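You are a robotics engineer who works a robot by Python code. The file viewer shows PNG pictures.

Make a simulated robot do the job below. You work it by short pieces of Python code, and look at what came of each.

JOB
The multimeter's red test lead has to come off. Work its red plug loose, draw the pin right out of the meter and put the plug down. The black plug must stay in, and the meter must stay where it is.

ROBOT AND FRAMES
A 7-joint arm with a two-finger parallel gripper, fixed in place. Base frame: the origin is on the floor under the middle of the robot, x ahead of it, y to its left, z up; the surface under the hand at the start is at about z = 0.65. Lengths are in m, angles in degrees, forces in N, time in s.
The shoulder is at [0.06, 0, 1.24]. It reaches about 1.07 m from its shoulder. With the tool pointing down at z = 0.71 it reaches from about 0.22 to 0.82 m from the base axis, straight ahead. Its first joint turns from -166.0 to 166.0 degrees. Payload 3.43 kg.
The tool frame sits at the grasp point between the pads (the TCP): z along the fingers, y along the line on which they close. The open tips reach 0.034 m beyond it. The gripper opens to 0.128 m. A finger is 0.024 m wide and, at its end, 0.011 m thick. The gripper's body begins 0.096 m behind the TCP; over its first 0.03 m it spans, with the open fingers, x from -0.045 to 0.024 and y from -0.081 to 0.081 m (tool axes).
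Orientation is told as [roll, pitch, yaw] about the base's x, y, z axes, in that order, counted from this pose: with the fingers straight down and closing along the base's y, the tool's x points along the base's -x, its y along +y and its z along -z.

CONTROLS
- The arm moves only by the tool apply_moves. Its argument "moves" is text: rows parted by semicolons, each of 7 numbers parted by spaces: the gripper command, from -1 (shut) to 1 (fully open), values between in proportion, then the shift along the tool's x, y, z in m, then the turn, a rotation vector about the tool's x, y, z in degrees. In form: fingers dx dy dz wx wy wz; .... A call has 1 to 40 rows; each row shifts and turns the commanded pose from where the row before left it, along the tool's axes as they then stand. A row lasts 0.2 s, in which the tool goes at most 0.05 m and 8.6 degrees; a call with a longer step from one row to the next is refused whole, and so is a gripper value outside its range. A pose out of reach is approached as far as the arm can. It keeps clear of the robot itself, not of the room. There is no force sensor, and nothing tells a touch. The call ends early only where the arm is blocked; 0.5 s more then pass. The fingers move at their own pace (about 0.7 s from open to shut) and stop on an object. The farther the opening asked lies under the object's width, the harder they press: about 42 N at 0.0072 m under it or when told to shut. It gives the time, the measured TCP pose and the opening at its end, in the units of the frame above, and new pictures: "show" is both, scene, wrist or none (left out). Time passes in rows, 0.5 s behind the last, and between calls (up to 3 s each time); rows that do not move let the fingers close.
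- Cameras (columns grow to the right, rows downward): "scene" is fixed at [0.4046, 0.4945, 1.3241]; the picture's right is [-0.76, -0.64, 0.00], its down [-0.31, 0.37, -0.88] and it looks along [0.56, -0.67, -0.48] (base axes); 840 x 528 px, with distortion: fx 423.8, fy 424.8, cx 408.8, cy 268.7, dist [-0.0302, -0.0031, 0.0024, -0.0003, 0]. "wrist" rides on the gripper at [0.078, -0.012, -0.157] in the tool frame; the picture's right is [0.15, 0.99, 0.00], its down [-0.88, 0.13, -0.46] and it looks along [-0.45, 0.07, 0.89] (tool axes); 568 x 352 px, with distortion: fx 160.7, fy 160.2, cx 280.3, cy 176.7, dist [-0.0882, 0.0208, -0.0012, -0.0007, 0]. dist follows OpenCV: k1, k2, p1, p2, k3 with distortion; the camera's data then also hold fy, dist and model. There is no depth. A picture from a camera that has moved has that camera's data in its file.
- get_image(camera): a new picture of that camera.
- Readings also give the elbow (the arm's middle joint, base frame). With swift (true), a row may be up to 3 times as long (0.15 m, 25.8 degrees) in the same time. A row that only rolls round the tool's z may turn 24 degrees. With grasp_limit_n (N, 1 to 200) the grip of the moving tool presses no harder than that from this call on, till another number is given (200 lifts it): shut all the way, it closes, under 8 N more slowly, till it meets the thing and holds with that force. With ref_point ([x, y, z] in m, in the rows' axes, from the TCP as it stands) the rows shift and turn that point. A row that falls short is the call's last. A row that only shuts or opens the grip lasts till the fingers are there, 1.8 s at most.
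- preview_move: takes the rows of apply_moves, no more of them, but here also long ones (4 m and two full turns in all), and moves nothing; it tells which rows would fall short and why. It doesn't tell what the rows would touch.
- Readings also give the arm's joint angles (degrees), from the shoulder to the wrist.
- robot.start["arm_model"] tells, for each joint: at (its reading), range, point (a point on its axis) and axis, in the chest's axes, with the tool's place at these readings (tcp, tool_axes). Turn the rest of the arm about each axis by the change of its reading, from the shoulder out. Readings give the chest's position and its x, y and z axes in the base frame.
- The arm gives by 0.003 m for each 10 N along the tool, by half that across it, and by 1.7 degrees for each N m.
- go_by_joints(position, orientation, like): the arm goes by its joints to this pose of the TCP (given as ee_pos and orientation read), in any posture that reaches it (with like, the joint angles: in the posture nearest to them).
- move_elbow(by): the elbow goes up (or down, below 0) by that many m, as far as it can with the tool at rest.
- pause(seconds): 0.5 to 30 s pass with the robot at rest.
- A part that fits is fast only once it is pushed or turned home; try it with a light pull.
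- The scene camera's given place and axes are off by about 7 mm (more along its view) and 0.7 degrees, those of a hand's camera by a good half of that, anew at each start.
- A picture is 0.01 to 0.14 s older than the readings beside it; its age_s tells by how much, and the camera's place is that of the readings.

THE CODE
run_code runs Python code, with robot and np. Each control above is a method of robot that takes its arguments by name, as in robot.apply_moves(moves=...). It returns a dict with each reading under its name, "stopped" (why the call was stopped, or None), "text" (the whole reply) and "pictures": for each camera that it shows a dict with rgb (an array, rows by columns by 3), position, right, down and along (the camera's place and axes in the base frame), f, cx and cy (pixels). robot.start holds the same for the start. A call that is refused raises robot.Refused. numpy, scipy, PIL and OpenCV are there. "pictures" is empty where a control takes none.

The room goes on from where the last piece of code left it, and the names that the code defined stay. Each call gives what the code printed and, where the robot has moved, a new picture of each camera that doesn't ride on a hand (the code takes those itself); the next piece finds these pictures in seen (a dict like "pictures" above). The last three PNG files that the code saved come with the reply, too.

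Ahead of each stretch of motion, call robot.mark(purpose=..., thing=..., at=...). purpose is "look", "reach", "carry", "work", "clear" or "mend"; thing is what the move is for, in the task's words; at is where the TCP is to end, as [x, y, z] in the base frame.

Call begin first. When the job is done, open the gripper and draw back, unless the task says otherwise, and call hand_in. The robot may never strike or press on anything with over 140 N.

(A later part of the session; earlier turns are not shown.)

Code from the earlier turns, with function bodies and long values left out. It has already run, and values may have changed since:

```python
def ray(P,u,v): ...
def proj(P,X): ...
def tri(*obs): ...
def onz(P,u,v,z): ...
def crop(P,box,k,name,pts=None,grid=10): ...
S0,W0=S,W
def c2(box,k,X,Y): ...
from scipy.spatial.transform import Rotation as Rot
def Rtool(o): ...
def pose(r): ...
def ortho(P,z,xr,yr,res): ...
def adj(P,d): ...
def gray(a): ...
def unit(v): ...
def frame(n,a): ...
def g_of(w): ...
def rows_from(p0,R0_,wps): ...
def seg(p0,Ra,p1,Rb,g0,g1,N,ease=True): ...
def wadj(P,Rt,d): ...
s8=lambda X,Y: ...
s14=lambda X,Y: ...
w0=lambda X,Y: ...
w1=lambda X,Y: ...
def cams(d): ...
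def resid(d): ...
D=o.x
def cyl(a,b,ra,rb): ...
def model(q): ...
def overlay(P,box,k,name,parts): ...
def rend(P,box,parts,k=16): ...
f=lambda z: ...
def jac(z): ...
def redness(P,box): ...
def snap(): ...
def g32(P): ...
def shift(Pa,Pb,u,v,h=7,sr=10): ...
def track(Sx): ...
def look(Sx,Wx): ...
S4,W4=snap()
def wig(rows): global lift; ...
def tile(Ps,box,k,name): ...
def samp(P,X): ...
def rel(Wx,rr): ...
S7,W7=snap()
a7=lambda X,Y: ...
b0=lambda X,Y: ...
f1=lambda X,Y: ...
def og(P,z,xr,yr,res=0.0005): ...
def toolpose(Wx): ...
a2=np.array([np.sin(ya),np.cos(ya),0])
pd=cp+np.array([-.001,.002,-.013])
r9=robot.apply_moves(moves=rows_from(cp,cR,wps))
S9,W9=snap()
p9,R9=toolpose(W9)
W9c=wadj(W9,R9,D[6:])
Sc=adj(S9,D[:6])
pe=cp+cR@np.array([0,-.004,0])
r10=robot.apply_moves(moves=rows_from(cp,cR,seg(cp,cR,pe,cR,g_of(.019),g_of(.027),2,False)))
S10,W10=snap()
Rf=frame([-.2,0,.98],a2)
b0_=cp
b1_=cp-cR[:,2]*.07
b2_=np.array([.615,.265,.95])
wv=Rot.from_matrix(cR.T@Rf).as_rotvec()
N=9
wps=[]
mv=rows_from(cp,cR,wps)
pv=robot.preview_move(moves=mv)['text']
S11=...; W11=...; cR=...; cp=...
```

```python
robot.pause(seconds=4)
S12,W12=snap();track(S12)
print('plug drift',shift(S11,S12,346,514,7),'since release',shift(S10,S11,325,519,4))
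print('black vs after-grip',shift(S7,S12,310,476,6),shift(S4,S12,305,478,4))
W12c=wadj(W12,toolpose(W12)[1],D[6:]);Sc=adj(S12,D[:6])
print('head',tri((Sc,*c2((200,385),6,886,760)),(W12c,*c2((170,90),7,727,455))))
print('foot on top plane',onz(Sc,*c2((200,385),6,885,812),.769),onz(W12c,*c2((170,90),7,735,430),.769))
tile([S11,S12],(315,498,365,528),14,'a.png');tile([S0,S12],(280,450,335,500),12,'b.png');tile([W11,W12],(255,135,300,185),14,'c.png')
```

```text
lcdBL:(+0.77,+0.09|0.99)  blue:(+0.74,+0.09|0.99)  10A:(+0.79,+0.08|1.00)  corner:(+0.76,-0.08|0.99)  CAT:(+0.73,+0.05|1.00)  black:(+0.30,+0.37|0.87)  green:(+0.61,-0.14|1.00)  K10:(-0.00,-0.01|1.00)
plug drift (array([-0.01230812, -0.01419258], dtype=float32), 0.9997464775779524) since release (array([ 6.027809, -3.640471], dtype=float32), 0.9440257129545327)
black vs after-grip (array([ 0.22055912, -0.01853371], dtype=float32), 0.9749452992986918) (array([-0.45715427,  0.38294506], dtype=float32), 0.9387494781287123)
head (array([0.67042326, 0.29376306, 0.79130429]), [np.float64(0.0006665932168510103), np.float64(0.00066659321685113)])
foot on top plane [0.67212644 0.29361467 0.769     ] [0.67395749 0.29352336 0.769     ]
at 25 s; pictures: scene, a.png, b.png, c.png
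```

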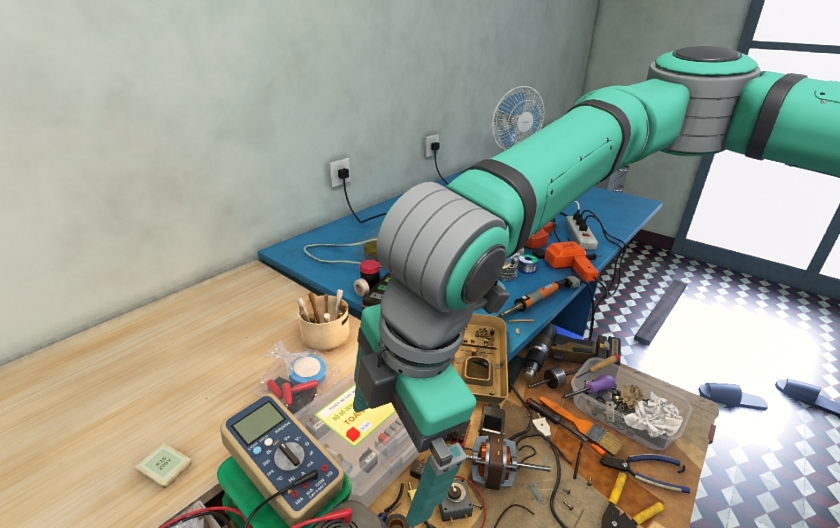

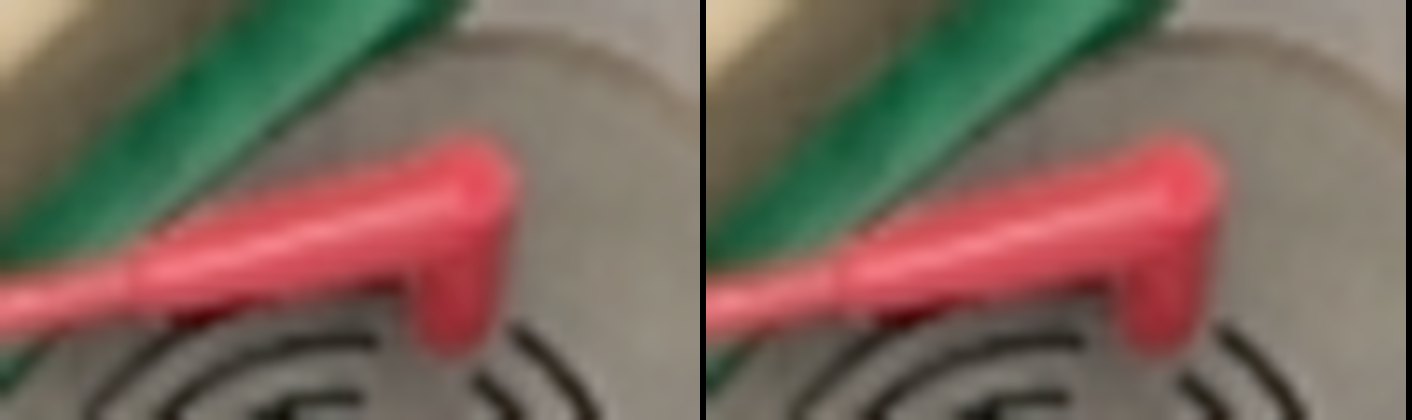

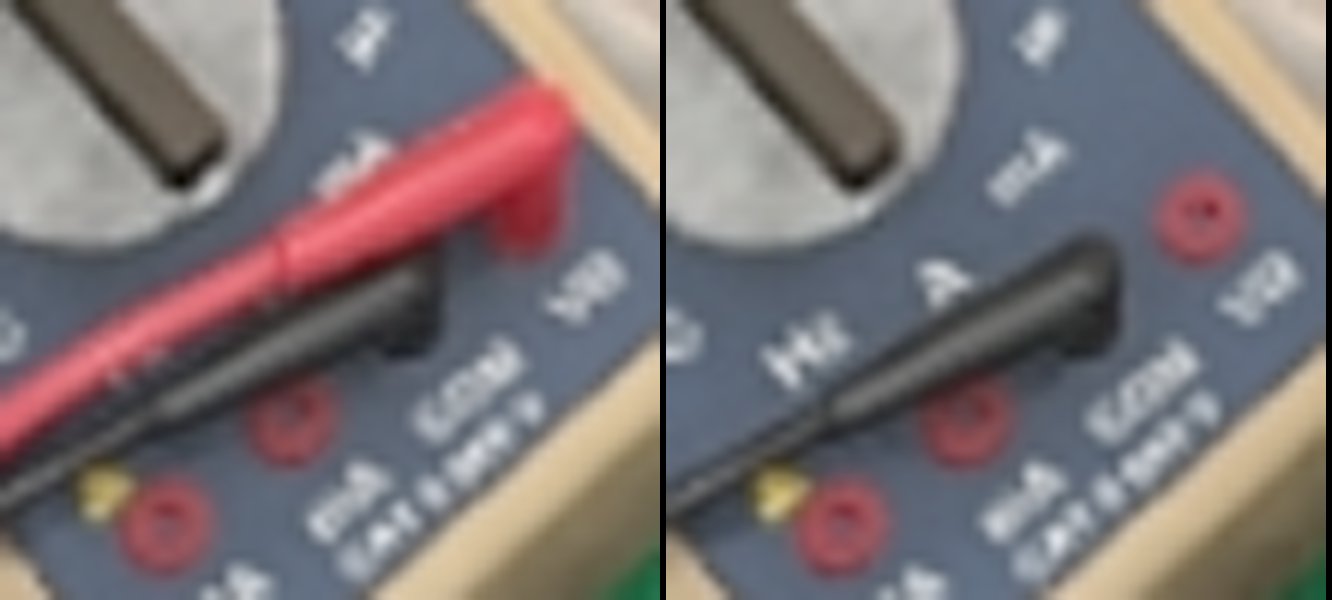

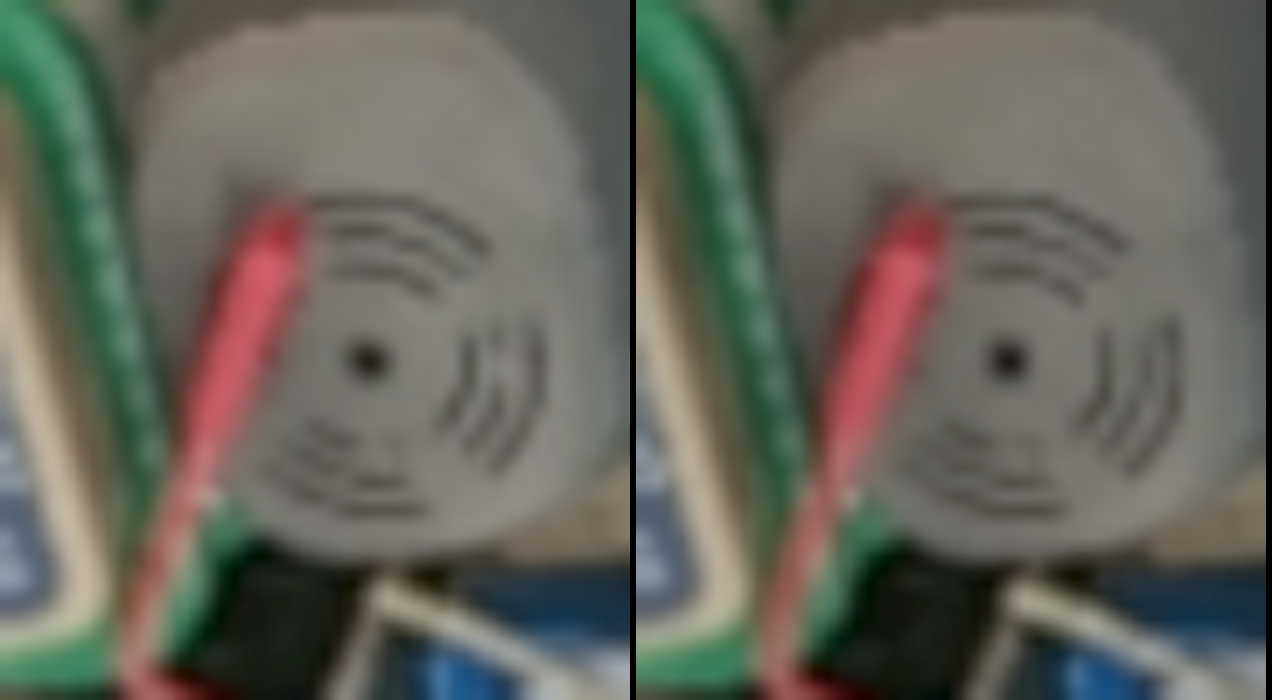

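Request:
hand_in()

```text
Handed in.
```

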